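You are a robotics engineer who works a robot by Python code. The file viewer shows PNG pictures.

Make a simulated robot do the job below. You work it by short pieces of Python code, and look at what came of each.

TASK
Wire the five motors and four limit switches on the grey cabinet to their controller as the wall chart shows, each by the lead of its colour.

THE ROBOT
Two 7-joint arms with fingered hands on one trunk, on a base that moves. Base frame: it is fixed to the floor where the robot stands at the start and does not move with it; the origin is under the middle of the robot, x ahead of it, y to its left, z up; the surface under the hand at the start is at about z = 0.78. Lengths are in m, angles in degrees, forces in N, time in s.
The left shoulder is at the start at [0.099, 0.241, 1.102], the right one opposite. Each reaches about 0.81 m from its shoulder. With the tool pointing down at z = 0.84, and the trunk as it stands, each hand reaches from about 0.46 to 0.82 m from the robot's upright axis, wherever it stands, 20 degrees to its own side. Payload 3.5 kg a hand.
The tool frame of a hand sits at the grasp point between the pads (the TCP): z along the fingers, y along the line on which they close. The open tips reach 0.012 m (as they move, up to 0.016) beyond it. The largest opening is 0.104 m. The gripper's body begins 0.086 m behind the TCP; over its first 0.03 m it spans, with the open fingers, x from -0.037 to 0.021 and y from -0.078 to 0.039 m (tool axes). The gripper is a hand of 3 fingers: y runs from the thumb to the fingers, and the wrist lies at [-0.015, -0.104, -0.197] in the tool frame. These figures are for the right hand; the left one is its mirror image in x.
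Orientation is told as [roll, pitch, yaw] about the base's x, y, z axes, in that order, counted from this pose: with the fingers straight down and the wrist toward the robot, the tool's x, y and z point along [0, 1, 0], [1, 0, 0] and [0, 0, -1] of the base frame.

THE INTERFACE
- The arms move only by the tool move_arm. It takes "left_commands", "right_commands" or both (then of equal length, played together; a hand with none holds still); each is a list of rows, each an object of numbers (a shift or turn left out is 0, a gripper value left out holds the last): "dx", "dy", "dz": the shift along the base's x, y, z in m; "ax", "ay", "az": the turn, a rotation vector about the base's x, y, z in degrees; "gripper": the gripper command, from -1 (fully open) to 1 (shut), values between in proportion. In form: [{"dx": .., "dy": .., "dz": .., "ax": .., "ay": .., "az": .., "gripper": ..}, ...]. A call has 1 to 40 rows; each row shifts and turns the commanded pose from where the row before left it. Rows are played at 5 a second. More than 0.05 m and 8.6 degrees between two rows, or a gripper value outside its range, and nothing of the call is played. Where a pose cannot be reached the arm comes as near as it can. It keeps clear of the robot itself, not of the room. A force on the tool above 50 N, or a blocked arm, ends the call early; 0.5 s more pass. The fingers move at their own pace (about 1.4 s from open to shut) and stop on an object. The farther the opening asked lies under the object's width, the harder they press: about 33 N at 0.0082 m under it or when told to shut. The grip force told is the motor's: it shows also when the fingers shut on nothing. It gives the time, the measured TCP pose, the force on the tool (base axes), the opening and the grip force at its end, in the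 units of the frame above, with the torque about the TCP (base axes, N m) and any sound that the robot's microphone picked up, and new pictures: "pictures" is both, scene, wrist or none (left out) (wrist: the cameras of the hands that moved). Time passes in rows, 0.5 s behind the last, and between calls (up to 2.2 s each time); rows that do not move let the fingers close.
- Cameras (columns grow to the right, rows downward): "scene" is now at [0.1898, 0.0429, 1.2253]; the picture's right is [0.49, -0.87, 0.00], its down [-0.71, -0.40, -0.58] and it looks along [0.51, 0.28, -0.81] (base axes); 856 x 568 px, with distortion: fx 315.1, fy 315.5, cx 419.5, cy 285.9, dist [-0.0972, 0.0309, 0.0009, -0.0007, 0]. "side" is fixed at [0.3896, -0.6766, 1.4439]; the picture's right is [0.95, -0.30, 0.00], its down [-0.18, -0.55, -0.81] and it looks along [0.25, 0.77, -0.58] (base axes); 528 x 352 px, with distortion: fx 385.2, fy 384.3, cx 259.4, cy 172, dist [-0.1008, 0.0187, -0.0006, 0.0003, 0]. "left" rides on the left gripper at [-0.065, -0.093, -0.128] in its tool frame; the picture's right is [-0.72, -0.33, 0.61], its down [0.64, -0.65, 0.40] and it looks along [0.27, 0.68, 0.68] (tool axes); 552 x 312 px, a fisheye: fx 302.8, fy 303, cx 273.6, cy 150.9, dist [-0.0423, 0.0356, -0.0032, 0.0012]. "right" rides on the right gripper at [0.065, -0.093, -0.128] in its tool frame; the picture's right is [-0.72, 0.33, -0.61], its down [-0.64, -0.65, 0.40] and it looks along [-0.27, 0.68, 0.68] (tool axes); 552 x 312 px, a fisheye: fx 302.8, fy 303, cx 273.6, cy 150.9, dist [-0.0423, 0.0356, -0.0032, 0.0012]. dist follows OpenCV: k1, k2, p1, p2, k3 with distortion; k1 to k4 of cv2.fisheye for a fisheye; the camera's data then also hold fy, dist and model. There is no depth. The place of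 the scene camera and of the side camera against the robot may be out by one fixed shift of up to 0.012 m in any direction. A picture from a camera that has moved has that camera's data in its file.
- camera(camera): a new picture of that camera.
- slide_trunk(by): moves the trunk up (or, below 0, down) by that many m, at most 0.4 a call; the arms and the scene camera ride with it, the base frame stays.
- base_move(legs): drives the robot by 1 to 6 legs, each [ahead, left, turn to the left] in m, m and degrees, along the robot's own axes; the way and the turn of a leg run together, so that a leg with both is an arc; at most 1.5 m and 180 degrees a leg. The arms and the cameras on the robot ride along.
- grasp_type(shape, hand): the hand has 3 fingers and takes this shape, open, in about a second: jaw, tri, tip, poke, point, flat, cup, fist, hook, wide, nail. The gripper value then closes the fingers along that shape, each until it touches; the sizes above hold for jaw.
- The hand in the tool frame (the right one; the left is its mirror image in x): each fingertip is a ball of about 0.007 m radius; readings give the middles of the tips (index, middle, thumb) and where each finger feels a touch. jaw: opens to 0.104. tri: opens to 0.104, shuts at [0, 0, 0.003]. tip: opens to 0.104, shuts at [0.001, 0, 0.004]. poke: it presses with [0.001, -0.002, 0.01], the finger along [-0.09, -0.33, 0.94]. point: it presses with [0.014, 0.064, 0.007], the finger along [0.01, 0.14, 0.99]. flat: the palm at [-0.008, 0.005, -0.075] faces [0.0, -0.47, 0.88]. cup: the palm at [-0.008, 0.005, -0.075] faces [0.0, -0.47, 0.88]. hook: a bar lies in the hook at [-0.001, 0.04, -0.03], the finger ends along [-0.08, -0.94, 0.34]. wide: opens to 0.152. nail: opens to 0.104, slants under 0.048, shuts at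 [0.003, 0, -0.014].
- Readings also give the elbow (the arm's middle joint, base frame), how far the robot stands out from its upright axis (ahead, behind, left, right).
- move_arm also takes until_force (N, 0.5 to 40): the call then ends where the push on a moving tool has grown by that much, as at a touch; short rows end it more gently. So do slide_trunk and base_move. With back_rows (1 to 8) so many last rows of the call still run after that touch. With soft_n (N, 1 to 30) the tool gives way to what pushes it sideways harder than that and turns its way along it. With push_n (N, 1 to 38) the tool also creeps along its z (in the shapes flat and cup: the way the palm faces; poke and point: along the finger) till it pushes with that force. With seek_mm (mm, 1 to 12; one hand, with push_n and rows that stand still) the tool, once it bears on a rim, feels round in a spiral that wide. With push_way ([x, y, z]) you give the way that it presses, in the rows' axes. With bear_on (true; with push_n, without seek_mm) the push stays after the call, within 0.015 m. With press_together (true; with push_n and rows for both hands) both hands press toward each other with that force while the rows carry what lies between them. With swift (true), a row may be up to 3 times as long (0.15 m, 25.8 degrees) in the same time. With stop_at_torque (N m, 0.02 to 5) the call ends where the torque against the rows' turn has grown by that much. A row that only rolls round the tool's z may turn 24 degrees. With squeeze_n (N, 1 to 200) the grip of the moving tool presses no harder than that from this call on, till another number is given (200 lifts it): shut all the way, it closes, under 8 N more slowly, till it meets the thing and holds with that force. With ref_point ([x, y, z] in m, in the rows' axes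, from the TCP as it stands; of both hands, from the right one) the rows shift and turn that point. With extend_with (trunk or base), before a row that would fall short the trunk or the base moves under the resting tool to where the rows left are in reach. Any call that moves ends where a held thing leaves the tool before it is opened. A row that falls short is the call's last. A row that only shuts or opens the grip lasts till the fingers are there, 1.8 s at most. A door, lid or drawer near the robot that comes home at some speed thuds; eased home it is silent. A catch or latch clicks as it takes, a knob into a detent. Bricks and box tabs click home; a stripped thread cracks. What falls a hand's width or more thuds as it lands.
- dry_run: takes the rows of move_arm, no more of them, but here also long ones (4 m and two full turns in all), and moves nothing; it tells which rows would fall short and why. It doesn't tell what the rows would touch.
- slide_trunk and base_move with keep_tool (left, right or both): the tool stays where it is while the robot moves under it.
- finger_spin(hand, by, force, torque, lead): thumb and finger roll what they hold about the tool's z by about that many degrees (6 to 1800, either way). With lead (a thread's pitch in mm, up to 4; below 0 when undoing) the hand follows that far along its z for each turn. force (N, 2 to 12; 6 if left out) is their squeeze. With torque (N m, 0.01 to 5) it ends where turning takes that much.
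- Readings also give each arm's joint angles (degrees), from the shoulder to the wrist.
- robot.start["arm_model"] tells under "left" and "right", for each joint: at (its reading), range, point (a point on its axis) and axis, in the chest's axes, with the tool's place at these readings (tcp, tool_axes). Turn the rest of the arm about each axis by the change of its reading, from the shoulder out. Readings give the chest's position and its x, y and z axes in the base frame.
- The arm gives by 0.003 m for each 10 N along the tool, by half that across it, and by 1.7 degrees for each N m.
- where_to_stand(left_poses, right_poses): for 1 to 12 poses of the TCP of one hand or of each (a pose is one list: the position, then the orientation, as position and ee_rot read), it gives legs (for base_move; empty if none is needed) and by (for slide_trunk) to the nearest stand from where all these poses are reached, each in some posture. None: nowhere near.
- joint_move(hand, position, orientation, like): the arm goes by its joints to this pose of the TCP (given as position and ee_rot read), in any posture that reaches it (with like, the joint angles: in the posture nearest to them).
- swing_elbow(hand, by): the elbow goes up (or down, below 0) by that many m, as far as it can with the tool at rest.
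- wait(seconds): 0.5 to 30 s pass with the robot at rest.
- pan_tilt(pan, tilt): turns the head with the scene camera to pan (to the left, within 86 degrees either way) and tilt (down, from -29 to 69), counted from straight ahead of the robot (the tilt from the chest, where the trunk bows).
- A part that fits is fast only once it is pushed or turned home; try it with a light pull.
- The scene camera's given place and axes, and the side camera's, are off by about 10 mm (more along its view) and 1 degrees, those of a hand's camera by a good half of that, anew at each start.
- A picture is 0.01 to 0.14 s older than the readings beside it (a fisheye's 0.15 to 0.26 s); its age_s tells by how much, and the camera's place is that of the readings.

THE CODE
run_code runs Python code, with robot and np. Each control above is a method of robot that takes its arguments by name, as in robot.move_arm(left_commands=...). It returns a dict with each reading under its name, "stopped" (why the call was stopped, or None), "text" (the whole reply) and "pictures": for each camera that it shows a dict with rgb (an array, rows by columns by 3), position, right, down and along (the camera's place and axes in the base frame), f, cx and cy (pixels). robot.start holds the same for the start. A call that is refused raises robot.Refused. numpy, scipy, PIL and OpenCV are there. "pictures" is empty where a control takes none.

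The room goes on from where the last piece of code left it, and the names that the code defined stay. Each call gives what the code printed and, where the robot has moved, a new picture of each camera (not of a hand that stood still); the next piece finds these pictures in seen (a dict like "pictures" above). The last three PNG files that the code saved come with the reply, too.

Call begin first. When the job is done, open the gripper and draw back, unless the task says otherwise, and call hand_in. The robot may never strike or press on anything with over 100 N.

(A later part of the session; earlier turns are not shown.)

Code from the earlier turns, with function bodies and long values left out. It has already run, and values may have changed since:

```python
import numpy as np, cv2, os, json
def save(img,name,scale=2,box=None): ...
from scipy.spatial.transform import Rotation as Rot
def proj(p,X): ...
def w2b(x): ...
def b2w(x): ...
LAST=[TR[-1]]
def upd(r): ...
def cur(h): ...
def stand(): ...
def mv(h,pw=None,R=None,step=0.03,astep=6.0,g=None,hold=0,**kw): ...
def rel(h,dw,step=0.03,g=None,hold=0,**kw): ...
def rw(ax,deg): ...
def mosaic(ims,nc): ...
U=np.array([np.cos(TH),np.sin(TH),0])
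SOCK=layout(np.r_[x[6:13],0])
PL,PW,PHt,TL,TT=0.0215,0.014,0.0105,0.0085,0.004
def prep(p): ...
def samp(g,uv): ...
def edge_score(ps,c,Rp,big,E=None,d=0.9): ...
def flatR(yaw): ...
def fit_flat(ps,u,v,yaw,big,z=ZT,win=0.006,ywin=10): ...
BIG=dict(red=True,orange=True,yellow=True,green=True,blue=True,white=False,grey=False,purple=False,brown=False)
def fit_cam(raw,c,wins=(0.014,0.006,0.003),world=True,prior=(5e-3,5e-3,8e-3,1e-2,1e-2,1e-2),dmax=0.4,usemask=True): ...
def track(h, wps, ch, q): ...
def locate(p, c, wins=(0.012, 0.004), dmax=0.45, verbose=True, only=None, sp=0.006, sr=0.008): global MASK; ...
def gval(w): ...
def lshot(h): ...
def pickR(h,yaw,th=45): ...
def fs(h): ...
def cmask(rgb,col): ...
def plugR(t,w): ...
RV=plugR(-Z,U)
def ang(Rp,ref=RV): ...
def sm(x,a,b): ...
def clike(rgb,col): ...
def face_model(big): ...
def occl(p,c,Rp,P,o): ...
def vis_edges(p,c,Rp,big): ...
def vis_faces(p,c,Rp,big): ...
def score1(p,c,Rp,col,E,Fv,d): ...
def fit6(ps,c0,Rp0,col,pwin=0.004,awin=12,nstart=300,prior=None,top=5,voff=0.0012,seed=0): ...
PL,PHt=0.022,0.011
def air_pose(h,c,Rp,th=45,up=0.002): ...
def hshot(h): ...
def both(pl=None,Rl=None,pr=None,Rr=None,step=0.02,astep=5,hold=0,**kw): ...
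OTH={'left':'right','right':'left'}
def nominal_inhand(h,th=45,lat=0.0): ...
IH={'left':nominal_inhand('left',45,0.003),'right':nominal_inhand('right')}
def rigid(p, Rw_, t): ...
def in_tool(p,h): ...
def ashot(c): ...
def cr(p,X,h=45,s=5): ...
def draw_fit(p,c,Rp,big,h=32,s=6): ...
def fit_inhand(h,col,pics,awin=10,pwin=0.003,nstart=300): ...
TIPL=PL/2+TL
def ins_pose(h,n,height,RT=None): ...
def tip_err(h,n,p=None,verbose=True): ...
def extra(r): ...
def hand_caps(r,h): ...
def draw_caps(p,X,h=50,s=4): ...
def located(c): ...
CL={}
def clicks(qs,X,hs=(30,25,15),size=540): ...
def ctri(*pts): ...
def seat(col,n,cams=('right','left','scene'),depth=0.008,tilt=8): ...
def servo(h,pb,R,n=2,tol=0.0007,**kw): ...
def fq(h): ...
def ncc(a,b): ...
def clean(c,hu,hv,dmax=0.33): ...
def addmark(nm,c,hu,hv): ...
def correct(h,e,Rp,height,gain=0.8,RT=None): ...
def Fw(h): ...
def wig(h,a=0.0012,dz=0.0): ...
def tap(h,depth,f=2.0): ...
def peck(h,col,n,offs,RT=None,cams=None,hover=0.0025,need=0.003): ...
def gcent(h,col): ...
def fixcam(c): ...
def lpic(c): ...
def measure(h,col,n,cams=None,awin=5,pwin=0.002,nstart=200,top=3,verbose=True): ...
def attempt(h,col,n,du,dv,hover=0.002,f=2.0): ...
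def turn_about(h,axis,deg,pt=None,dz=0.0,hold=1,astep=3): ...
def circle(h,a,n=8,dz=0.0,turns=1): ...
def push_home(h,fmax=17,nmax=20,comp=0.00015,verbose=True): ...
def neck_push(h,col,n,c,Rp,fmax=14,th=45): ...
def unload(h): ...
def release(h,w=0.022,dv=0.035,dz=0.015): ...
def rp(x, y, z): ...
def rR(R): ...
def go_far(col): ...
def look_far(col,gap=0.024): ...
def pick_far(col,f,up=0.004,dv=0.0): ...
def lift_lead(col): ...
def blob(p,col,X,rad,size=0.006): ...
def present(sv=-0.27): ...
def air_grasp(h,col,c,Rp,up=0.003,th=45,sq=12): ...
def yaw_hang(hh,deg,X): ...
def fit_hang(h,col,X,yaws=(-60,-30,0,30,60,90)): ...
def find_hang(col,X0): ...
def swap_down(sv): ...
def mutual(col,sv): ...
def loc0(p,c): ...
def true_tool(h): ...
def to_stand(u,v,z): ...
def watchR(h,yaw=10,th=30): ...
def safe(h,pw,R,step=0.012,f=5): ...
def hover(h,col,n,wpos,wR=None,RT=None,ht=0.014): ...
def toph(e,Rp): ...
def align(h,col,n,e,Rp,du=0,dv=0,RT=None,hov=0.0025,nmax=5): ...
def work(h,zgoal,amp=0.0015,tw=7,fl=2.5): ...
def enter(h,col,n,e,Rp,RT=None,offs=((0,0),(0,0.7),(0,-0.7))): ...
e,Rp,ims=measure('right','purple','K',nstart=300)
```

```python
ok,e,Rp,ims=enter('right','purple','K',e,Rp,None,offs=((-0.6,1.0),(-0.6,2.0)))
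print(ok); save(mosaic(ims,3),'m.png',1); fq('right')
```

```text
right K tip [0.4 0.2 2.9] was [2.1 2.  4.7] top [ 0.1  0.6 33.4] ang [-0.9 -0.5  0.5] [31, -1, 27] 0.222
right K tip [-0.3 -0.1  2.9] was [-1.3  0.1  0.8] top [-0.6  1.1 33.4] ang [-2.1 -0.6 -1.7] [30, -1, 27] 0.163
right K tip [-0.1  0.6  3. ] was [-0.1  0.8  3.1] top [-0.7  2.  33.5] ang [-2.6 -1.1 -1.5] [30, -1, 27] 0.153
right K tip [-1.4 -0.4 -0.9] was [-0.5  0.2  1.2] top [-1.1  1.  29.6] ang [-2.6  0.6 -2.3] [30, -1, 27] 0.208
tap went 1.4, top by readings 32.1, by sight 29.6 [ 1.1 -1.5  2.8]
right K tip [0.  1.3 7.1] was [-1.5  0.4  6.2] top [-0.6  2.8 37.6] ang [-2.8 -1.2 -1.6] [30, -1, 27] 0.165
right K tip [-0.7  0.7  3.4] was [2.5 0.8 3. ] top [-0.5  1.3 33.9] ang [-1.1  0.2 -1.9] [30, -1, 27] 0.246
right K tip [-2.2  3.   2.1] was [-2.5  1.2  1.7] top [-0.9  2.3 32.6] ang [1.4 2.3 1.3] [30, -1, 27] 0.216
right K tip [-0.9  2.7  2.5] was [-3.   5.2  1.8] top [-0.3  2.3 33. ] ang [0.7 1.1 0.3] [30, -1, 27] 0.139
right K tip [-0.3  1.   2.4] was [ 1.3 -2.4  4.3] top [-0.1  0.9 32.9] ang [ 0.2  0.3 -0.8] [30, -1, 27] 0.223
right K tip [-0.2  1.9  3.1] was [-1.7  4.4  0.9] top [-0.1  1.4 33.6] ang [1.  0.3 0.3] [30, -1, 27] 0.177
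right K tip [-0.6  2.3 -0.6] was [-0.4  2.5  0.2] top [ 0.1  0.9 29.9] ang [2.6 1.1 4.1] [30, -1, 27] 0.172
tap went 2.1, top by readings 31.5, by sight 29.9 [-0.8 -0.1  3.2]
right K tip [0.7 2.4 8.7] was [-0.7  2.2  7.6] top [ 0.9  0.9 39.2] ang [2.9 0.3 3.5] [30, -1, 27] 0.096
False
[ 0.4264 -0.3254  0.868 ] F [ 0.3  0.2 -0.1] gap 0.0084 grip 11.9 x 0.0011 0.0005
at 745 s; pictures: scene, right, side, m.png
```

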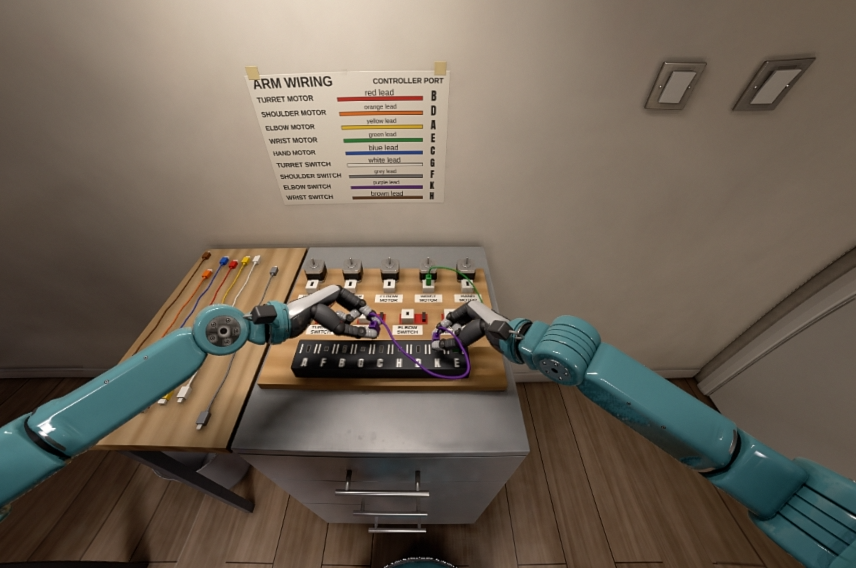

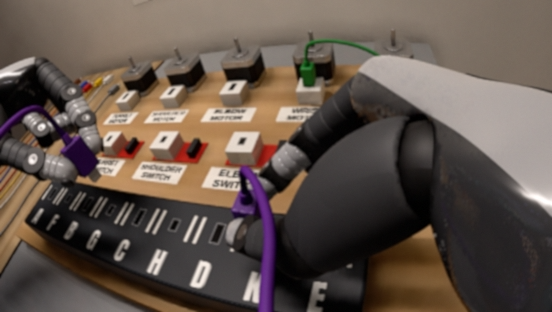

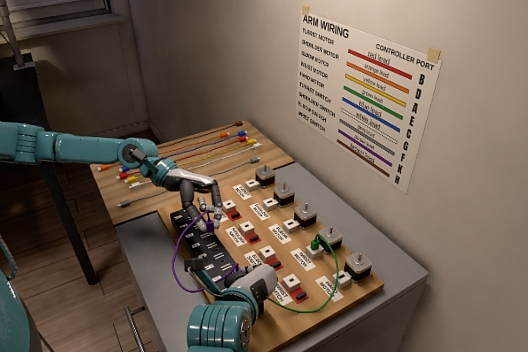

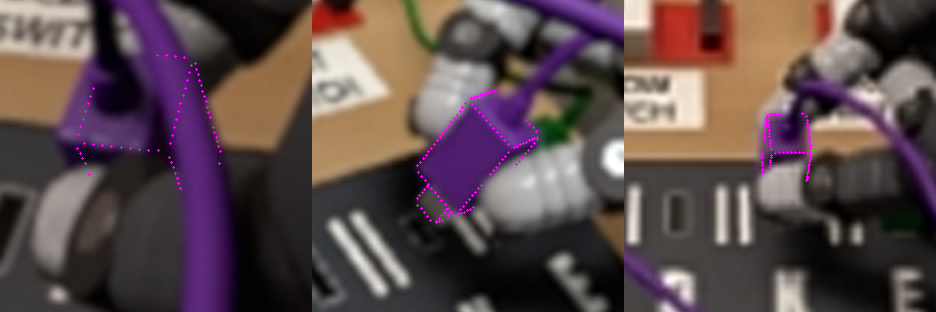

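```python
def measure2(h,col,n,awin=4,pwin=0.003,nstart=300,top=3,verbose=True):
    tp,tR=true_tool(h); qs=[]; ks=[]
    for c in (OTH[h],'scene'):
        p,q,k=lpic(c); q['caps']=hand_caps(p['rd'],h)+hand_caps(p['rd'],OTH[h]); qs.append(q); ks.append(k)
    c0=tp+tR@IH[h][0]; Rp0=tR@IH[h][1]
    pr=lambda cc,RR: np.sum(((cc-c0)/0.004)**2)+(np.degrees(Rot.from_matrix(RR@Rp0.T).magnitude())/4)**2
    c,Rp,cs,res=fit6(qs,c0,Rp0,col,pwin=pwin,awin=awin,nstart=nstart,top=top,voff=0.0004,prior=pr)
    e=b2w(c+Rp[:,0]*TIPL)-SOCK[n]; e0=b2w(c0+Rp0[:,0]*TIPL)-SOCK[n]
    if verbose: print(h,n,'tip',(e*1000).round(1),'was',(e0*1000).round(1),'top',((b2w(c-Rp[:,0]*PL/2)-SOCK[n])*1000).round(1),'ang',ang(Rp),ks,res[0][0])
    IH[h]=(tR.T@(c-tp),tR.T@Rp); CL['qs']=qs
    return e,Rp,[draw_fit(p,c_,Rp,BIG[col],39,4) for p,c_ in zip(qs,cs)]
for i in range(3):
    e,Rp,ims=measure2('right','purple','K')
save(mosaic(ims,2),'m.png',1.5)
print(LAST[0]['text'])
```

```text
right K tip [-0.6  3.4 10. ] was [0.7 2.4 8.7] top [ 0.1  2.4 40.5] ang [ 1.8  1.4 -0.7] [-1, 27] 0.211
right K tip [-0.7  3.4 10.2] was [-0.6  3.4 10. ] top [ 0.   2.6 40.7] ang [ 1.4  1.4 -2.2] [-1, 27] 0.204
right K tip [-0.8  3.4 10.2] was [-0.7  3.4 10.2] top [ 0.1  2.5 40.6] ang [ 1.8  1.7 -3. ] [-1, 27] 0.203
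time_s: 745.4
left_position: [0.4633, -0.1117, 0.9035]
left_ee_rot: [-60.1, 0.2, 3.2]
left_contact_force: [0.1, 0.4, 0.3]
left_mean force: [0.33, -0.19, -0.07]
left_torque: [0.0, -0.01, 0.02]
left_finger_gap: 0.0081
left_grasp_force: 11.9
left_shape: tip
left_fingertips: [[-0.0021, 0.0106, 0.0043], [0.0082, -0.0021, -0.0587], [-0.0008, -0.0135, 0.0029]]
left_touch: [[-0.0022, 0.0057, 0.0035], -, [-0.0005, -0.0098, 0.0025]]
left_joint angles: [38.6, 44.5, -47.6, 102.2, 84.9, -30.5, 34.2]
left_elbow: [0.0909, 0.1697, 1.0022]
right_position: [0.4895, -0.2192, 0.868]
right_ee_rot: [51.6, 4.1, 9.5]
right_contact_force: [-0.3, 0.3, 0.0]
right_mean force: [0.22, 0.26, -0.12]
right_torque: [0.01, -0.02, 0.0]
right_finger_gap: 0.0084
right_grasp_force: 11.9
right_shape: tip
right_fingertips: [[0.0011, 0.0106, 0.0043], [-0.0083, -0.002, -0.059], [0.0005, -0.0137, 0.0031]]
right_touch: [[0.0011, 0.007, 0.0036], -, [-0.0004, -0.0083, 0.0025]]
right_joint angles: [34.4, 35.4, -48.7, 109.4, 33.9, -41.7, 78.7]
right_elbow: [0.2837, -0.6421, 0.9644]
right joints allow a turn about the tool's z of: [140.0, -290.0]
trunk travel left (down, up): [-0.285, 0.47]
robot x, y, heading: [-0.001, -0.3001, 13.5]
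stands out: [0.555, 0.24, 0.514, 0.472]
chest position: [0.045, -0.2867, 1.1903]
chest axes: [[0.9631, 0.2299, -0.1401], [-0.2321, 0.9727, 0.0], [0.1363, 0.0325, 0.9901]]
head pan, tilt: [0.1, 45.0]
at 745 s; pictures: m.png
```

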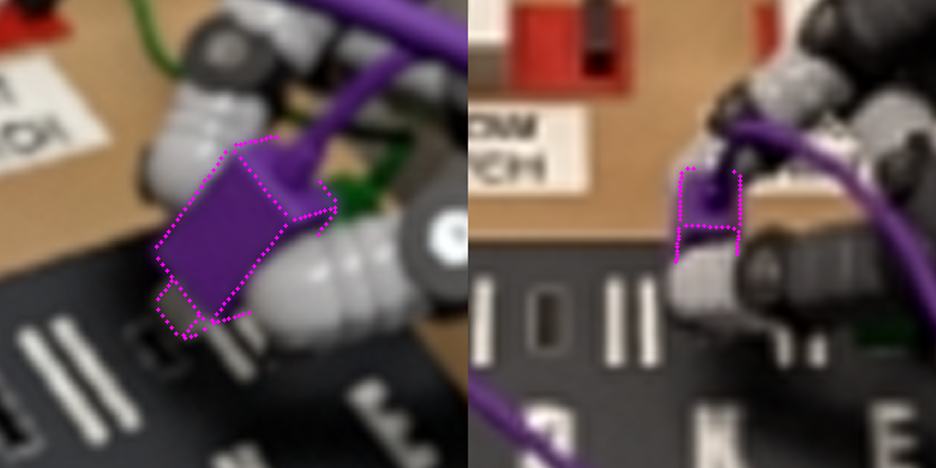

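```python
def hover_to(h,col,n,e,Rp,du=0,dv=0,RT=None,hov=0.0025,meas=None,nmax=4):
    meas=meas or measure2
    RT_=RV if RT is None else RT
    for j in range(nmax):
        er=e-[du*1e-3,dv*1e-3,0]; a=np.degrees(Rot.from_matrix(RT_@Rp.T).magnitude())
        if np.abs(er[:2]).max()<0.0007 and a<4 and 0.0007<e[2]<0.005: break
        correct(h,np.r_[er[:2]*(0.85 if j==0 else 0.7),er[2]],Rp,hov+(0.001 if e[2]>0.008 else 0),gain=0.7 if a>=3.5 else 0,RT=RT)
        e,Rp,ims=meas(h,col,n)
    return e,Rp
e,Rp=hover_to('right','purple','K',e,Rp,0,0.5)
d,s_=tap('right',0.012,2.0); print(d,s_); fq('right'); print(LAST[0]['right_touch'])
e,Rp,ims=measure2('right','purple','K'); save(mosaic(ims,2),'m.png',1.5)
```

```text
right K tip [ 0.6 -0.4  3.6] was [ 1.7 -0.8  4.6] top [ 0.5  0.3 34.1] ang [-1.2 -0.1  0.6] [-1, 27] 0.232
right K tip [0.5 0.1 2.8] was [-0.5  0.4  3.1] top [ 0.4  0.9 33.3] ang [-1.4 -0.3  0.6] [-1, 27] 0.28
0.0023999999999999577 True
[ 0.4276 -0.3268  0.8587] F [0.1 0.1 3. ] gap 0.0084 grip 12.6 x 0.0011 0.0005 ["stopped in row 7 (right hand): the force on the tool changed by as much as was asked; the commanded pose now lies on the row's line, as far along as the tool got"]
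[[0.0012, 0.0069, 0.0038], None, [-0.0001, -0.0078, 0.0027]]
right K tip [-0.7 -0.2 -0.3] was [1.8 0.7 1.4] top [-0.3  0.7 30.2] ang [-1.8  0.6  0.4] [-1, 27] 0.269
at 749 s; pictures: scene, right, side, m.png
```

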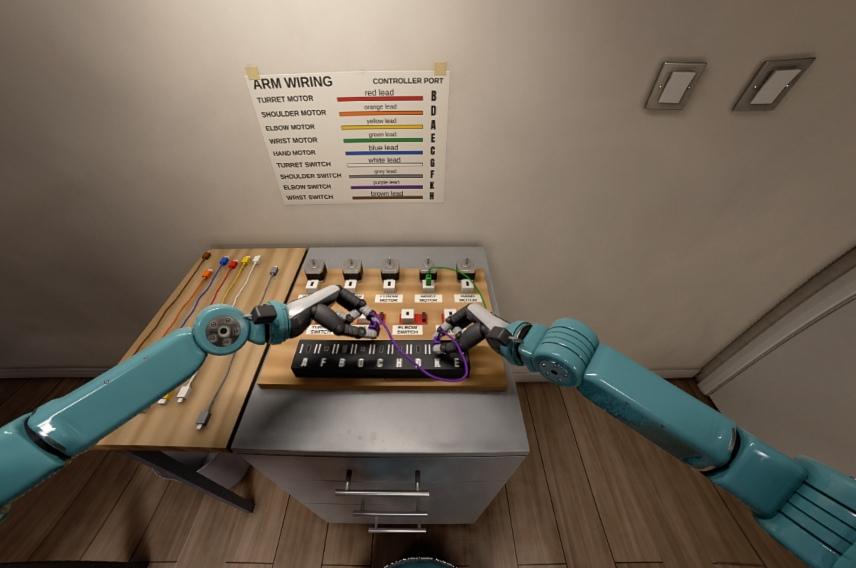

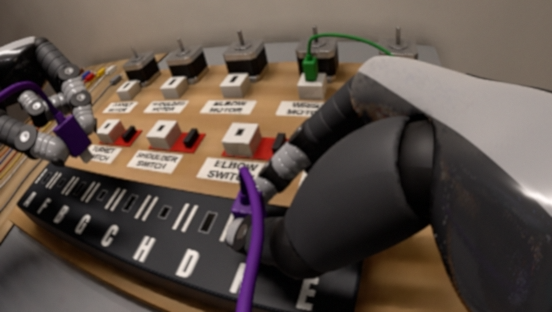

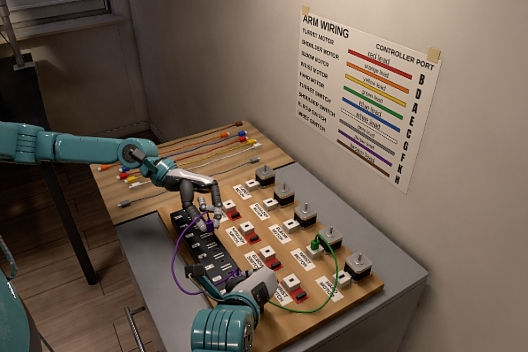

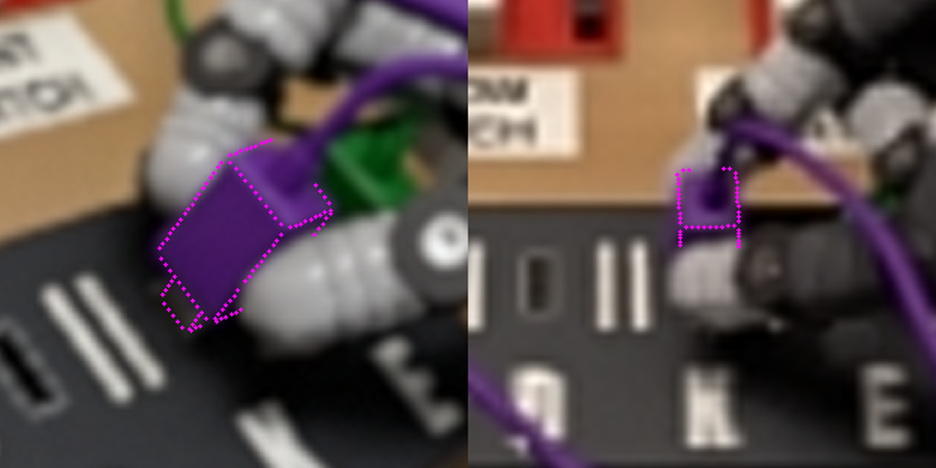

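```python
r=robot.move_arm(right_commands=[{'dx':0.}]*10,push_n=9,seek_mm=3,push_way=[0,0,-1]); upd(r)
print(extra(r)); fq('right')
e,Rp,ims=measure2('right','purple','K',pwin=0.004); save(mosaic(ims,2),'m.png',1.5)
```

```text
['the right tool went since the first touch: [0.0039, -0.0049, -0.0005]']
[ 0.4299 -0.3334  0.8576] F [-0.3 -0.8  5. ] gap 0.0084 grip 13.1 x 0.0011 0.0011 ['the right tool went since the first touch: [0.0039, -0.0049, -0.0005]']
right K tip [ 2.9 -6.2 -1.2] was [ 1.3 -7.4 -1.4] top [ 2.9 -4.5 29.2] ang [-3.3 -0.  -1.4] [-1, 27] 0.285
at 766 s; pictures: scene, right, side, m.png
```

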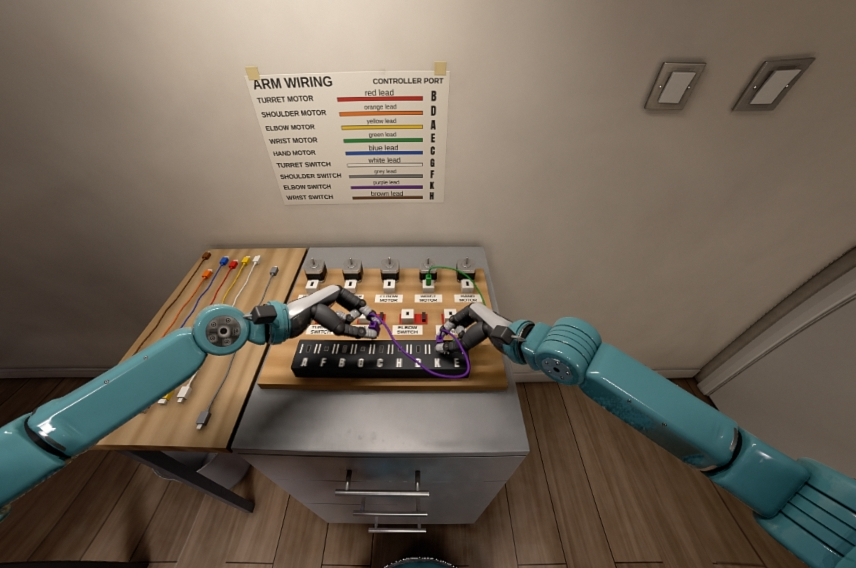

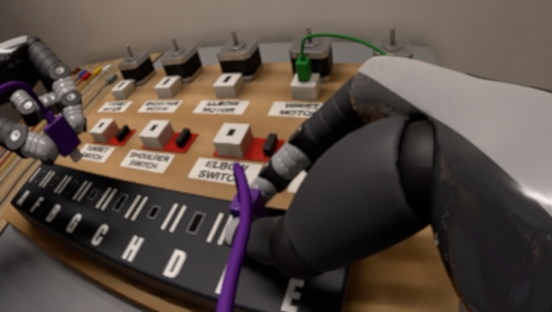

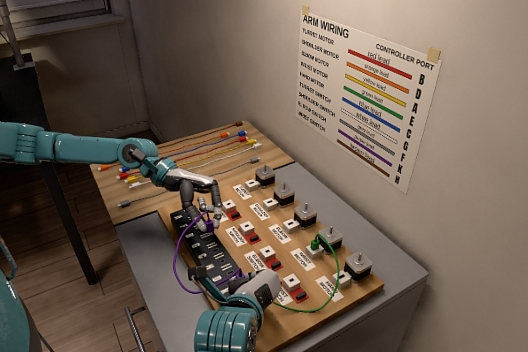

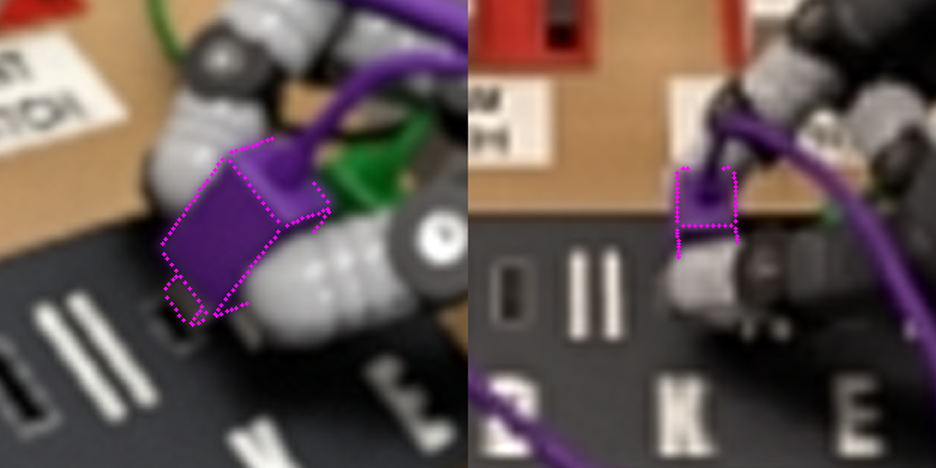

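```python
Ts=[];Fs=[]
for i in range(6):
    r=robot.wait(seconds=0.6); upd(r); Ts.append(r['right_torque']); Fs.append(r['right_mean force'] if 'right_mean force' in r else r['right_contact_force'])
print(b2w(np.mean(Fs,0)),b2w(np.mean(Ts,0)),np.std(Ts,0)); print(r['right_touch'],r['right_fingertips'])
p=ashot('left'); x,y=proj(p,w2b(SOCK['K']))[0].astype(int)
im=p['rgb'][y-45:y+30,x-50:x+55].astype(float); im=np.clip(255*(im/255)**0.5,0,255).astype(np.uint8); save(im,'z.png',10)
unload('right'); rel('right',(0,0,0.006),step=0.003,hold=3)
Ts=[];Fs=[]
for i in range(4):
    r=robot.wait(seconds=0.6); upd(r); Ts.append(r['right_torque']); Fs.append(r['right_mean force'] if 'right_mean force' in r else r['right_contact_force'])
print(b2w(np.mean(Fs,0)),b2w(np.mean(Ts,0)),np.std(Ts,0))
p=ashot('left')
im=p['rgb'][y-45:y+30,x-50:x+55].astype(float); im=np.clip(255*(im/255)**0.5,0,255).astype(np.uint8); save(im,'z2.png',10)
print(BIG, TIPL, TL, PL)
```

```text
[ 0.5092 -1.2206  5.8583] [-0.0572 -0.0174  0.0067] [0.0219 0.0208 0.0111]
[[0.0014, 0.0059, 0.004], None, [0.0006, -0.0086, 0.0026]] [[0.0011, 0.0106, 0.0043], [-0.008, -0.0017, -0.0588], [0.0011, -0.0137, 0.0031]]
[ 0.0773  0.0229 -0.095 ] [ 0.0163  0.0039 -0.02  ] [0.0112 0.0148 0.0071]
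{'red': True, 'orange': True, 'yellow': True, 'green': True, 'blue': True, 'white': False, 'grey': False, 'purple': False, 'brown': False} 0.0195 0.0085 0.022
at 776 s; pictures: scene, right, side, z.png, z2.png
```

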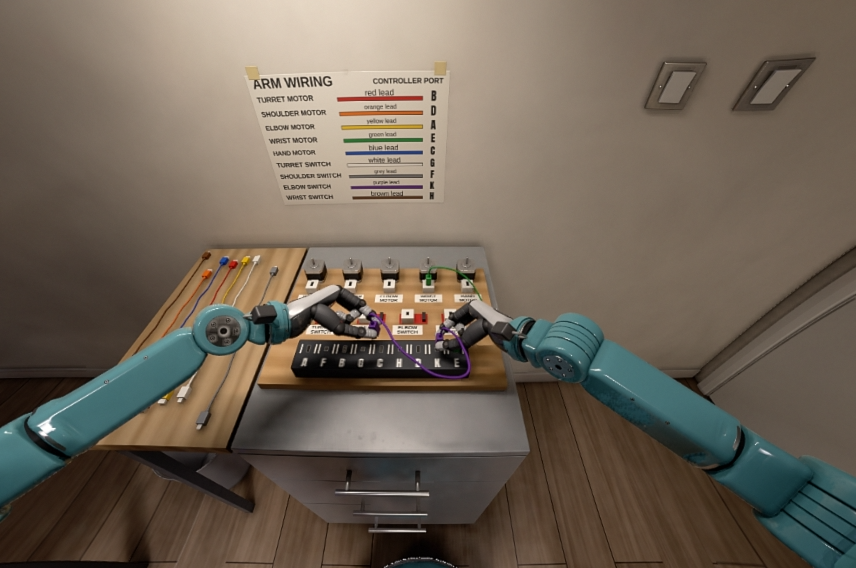

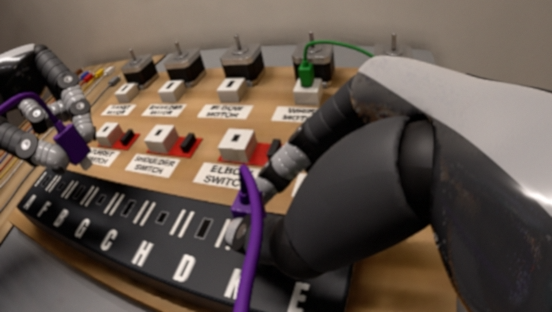

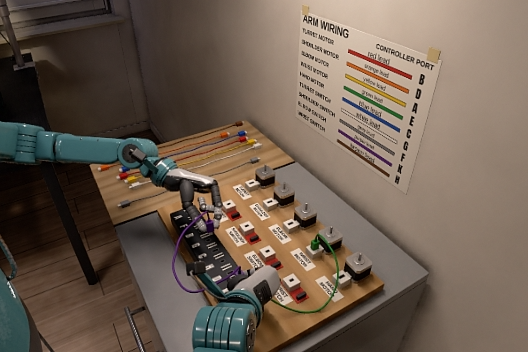

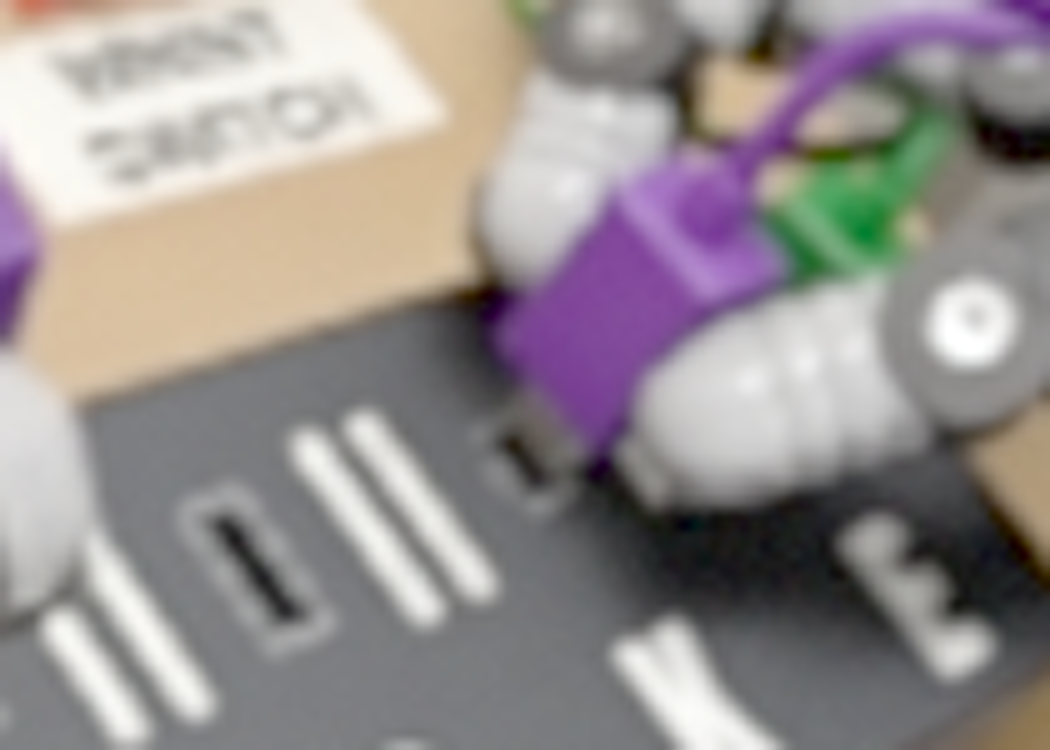

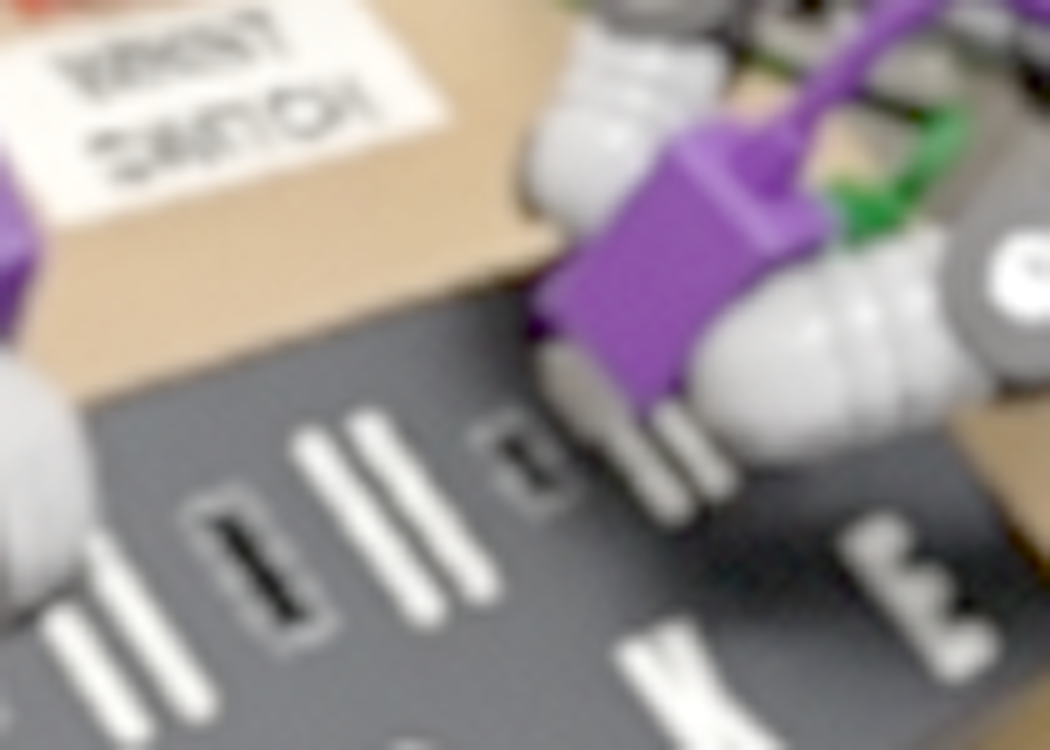

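```python
import time
t0=time.time()
e,Rp,ims=measure2('right','purple','K',pwin=0.004)
e,Rp=hover_to('right','purple','K',e,Rp,0,0.3)
P0=b2w(cur('right')[0])-np.r_[e[:2],0]; zr=cur('right')[0][2]-e[2]; print(P0,zr)
def goxy(h,pw,n=2,tol=0.0003):
    for i in range(n):
        d=pw-b2w(cur(h)[0])
        if i and np.abs(d[:2]).max()<tol: break
        rel(h,d*(1 if i==0 else 0.8),hold=2)
log=[]
for du,dv in [(0,0),(0,1),(0,-1),(1,0),(-1,0),(1,1),(-1,1),(1,-1),(-1,-1)]:
    goxy('right',np.array([P0[0]+du*1e-3,P0[1]+dv*1e-3,zr+0.002]))
    d,s_=tap('right',0.008,2.0); p=b2w(cur('right')[0]); F=Fw('right')
    log.append((du,dv,p,F)); print(du,dv,((p-[P0[0],P0[1],zr])*1e3).round(1),F.round(1),s_)
    if p[2]<zr-0.0025: break
    rel('right',(0,0,0.003),hold=1)
print(time.time()-t0)
```

```text
right K tip [ 0.8 -3.4  6.8] was [-0.4 -3.6  4.8] top [ 1.3 -3.8 37.3] ang [ 0.8  1.  -2.9] [-1, 27] 0.192
right K tip [ 0.7 -0.9  2.4] was [ 1.5 -0.1  3.3] top [ 1.  -1.  32.9] ang [ 0.2  0.7 -1.9] [-1, 27] 0.199
right K tip [-0.1 -0.6  2.5] was [-0.9 -1.   3.4] top [ 0.2 -0.7 33. ] ang [ 0.2  0.4 -1.4] [-1, 27] 0.246
right K tip [-0.5 -0.2  2.8] was [-0.3  0.3  3. ] top [ 0.1  0.  33.3] ang [-0.5  1.2 -2.1] [-1, 27] 0.197
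[ 0.4265 -0.3275  0.8605] 0.8577274822161057
0 0 [0.1 0.5 0.6] [ 0.7 -1.3  3.1] True
0 1 [-0.3 -0.5  0.1] [ 1.  -0.2  2.2] True
0 -1 [-0.9 -0.5 -0.8] [ 0.6 -0.5  1.3] True
1 0 [ 0.2 -0.2  0.3] [-0.3 -1.   2.1] True
-1 0 [-0.4 -0.9  0.3] [-0.1  0.4  2.7] True
1 1 [0.9 1.6 0.2] [ 0.1 -1.   2.7] True
-1 1 [-3.   1.8 -0.6] [ 0.9 -0.9  2.4] True
1 -1 [ 3.3 -0.8  1.3] [-0.4 -1.4  1.4] True
-1 -1 [-2.4 -2.2 -0. ] [-0.2 -0.5  1.9] True
131.79072976112366
at 811 s; pictures: scene, right, side
```

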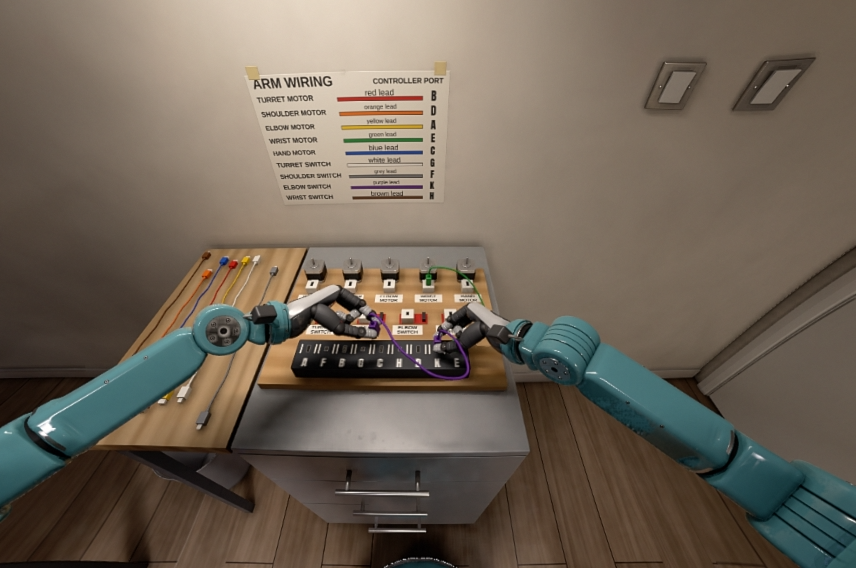

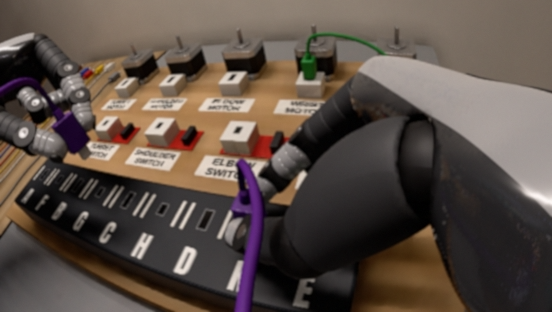

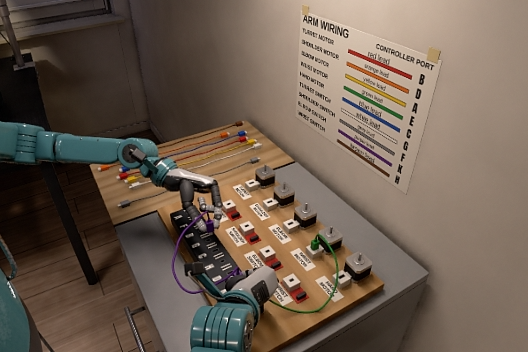

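```python
rel('right',(0,0,0.03),step=0.01,hold=2)
def gam(im,g=0.55): return np.clip(255*(im.astype(float)/255)**g,0,255).astype(np.uint8)
p=ashot('right'); tp,tR=cur('left'); X=tp+tR@(IH['left'][0]+IH['left'][1][:,0]*0.008)
a=gam(cr(p,X,30,10)); b=gam(cr(p,w2b(SOCK['D']),30,10))
p=ashot('left'); tp,tR=cur('right'); X=tp+tR@(IH['right'][0]+IH['right'][1][:,0]*0.008)
c=gam(cr(p,X,30,10)); d=gam(cr(p,w2b((SOCK['K']+SOCK['D'])/2),30,10))
save(mosaic([a,b,c,d],2),'z.png',1)
```

```text
at 812 s; pictures: scene, right, side, z.png
```

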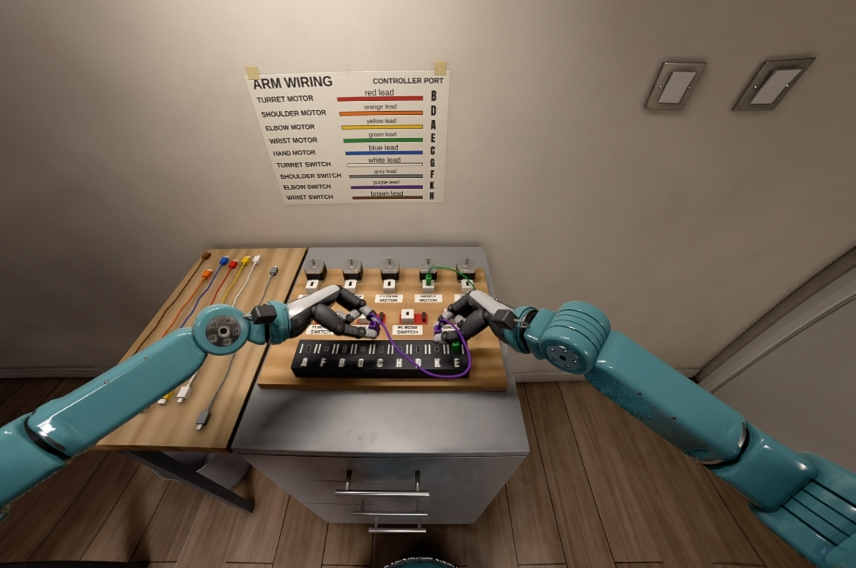

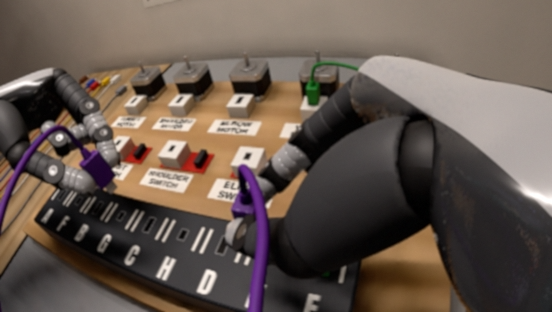

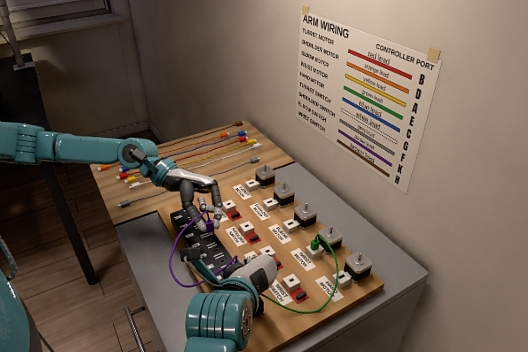

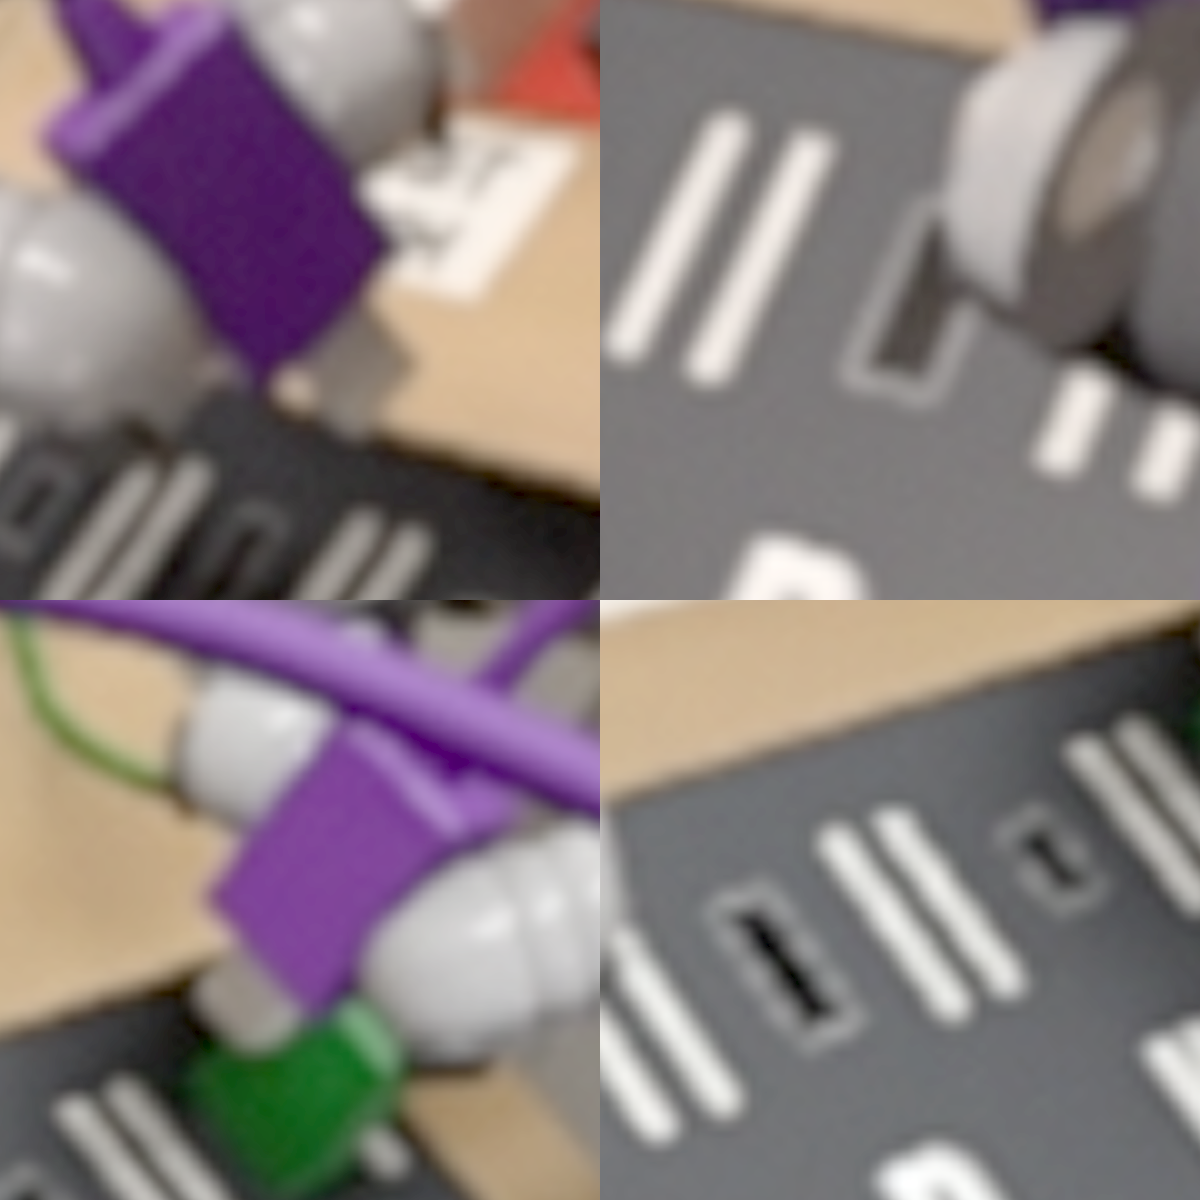

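```python
RT=rw(U,-9)@RV
pw,R=ins_pose('right','K',0.008,RT); mv('right',pw,R,hold=3,step=0.006)
e,Rp,ims=measure2('right','purple','K',pwin=0.004)
e,Rp=hover_to('right','purple','K',e,Rp,0,0,RT=RT)
d,s_=tap('right',0.010,2.5); print(d,s_); fq('right')
e,Rp,ims=measure2('right','purple','K'); 
p=ashot('left'); save(np.hstack([cv2.resize(gam(cr(p,w2b(SOCK['K']+[0,-0.015,0.02]),50,6)),(624,624)),np.vstack(ims)]),'m.png',1.5)
```

```text
right K tip [-1.8  0.9  7.1] was [ 0.3 -0.3  6.5] top [-1.1  5.4 37.2] ang [-8.5  1.7  3.5] [-1, 27] 0.227
right K tip [0.1 1.1 3.7] was [-2.   0.4  4.4] top [ 0.1  5.2 34. ] ang [-7.8  0.2  1.8] [-1, 27] 0.173
right K tip [1.3 0.3 2.1] was [1.5 1.2 0.3] top [ 1.   4.4 32.3] ang [-7.7 -0.5  1.7] [-1, 27] 0.145
right K tip [0.5 0.2 2.3] was [ 0.1 -0.8  2.6] top [-0.2  4.4 32.5] ang [-8.  -1.2  2. ] [-1, 27] 0.182
0.0026000000000000467 True
[ 0.4273 -0.3248  0.857 ] F [-0.4 -1.2  1.1] gap 0.0081 grip 11.5 x 0.0011 0.0004 ["stopped in row 7 (right hand): the force on the tool changed by as much as was asked; the commanded pose now lies on the row's line, as far along as the tool got"]
right K tip [ 1.  -0.9 -1.7] was [ 2.1  1.6 -1.5] top [ 0.1  3.6 28.5] ang [-8.6 -1.4  3.9] [-1, 27] 0.225
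at 818 s; pictures: scene, right, side, m.png
```

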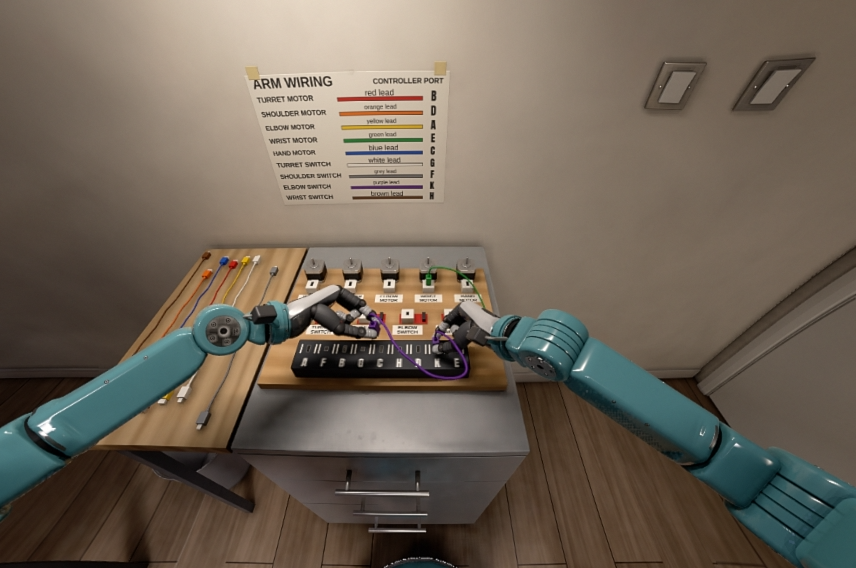

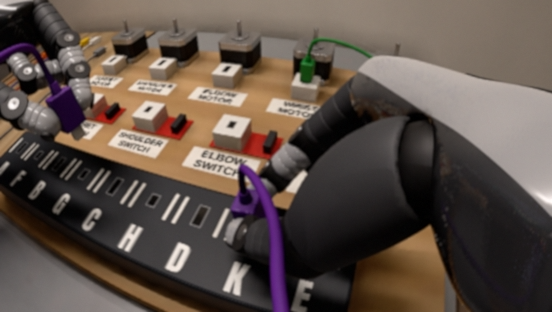

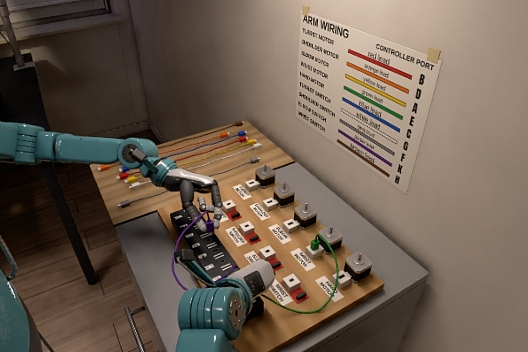

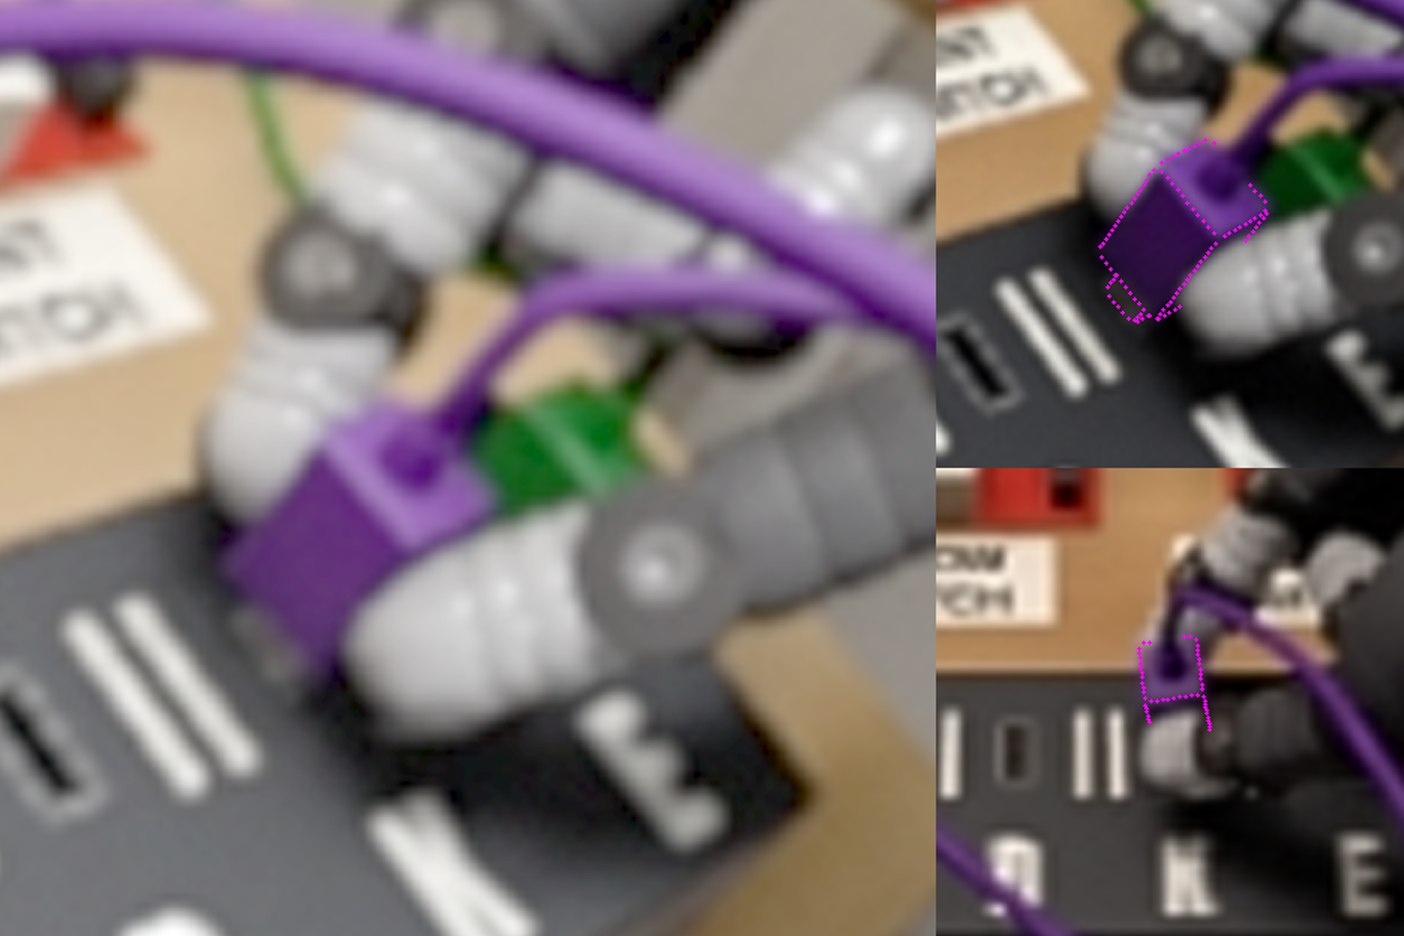

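```python
for i in range(6):
    rel('right',(-0.0001,-0.0005,-0.001),hold=3); F=Fw('right'); print(b2w(cur('right')[0]),F.round(1),b2w(LAST[0]['right_torque']).round(2),extra(LAST[0]))
    if F[2]>5: break
e,Rp,ims=measure2('right','purple','K',awin=6); 
p=ashot('left'); save(np.hstack([cv2.resize(gam(cr(p,w2b(SOCK['K']+[0,-0.015,0.02]),50,6)),(624,624)),np.vstack(ims)]),'m.png',1.2)
```

```text
[ 0.4273 -0.3248  0.8568] [-0.1 -0.4  2.1] [-0.02 -0.01  0.01] []
[ 0.4269 -0.3271  0.8565] [0.4 0.4 3.6] [-0.06  0.   -0.02] []
[ 0.4265 -0.3272  0.8565] [1.2 0.4 4.4] [-0.01  0.02  0.02] []
[ 0.4265 -0.3272  0.856 ] [1.8 0.9 5.3] [-0.01 -0.03  0.01] []
right K tip [ 0.2 -1.4 -2.6] was [-0.2 -3.8 -2.2] top [-0.7  1.9 27.7] ang [-6.2 -1.4  2.5] [-1, 27] 0.24
at 821 s; pictures: scene, side, m.png
```

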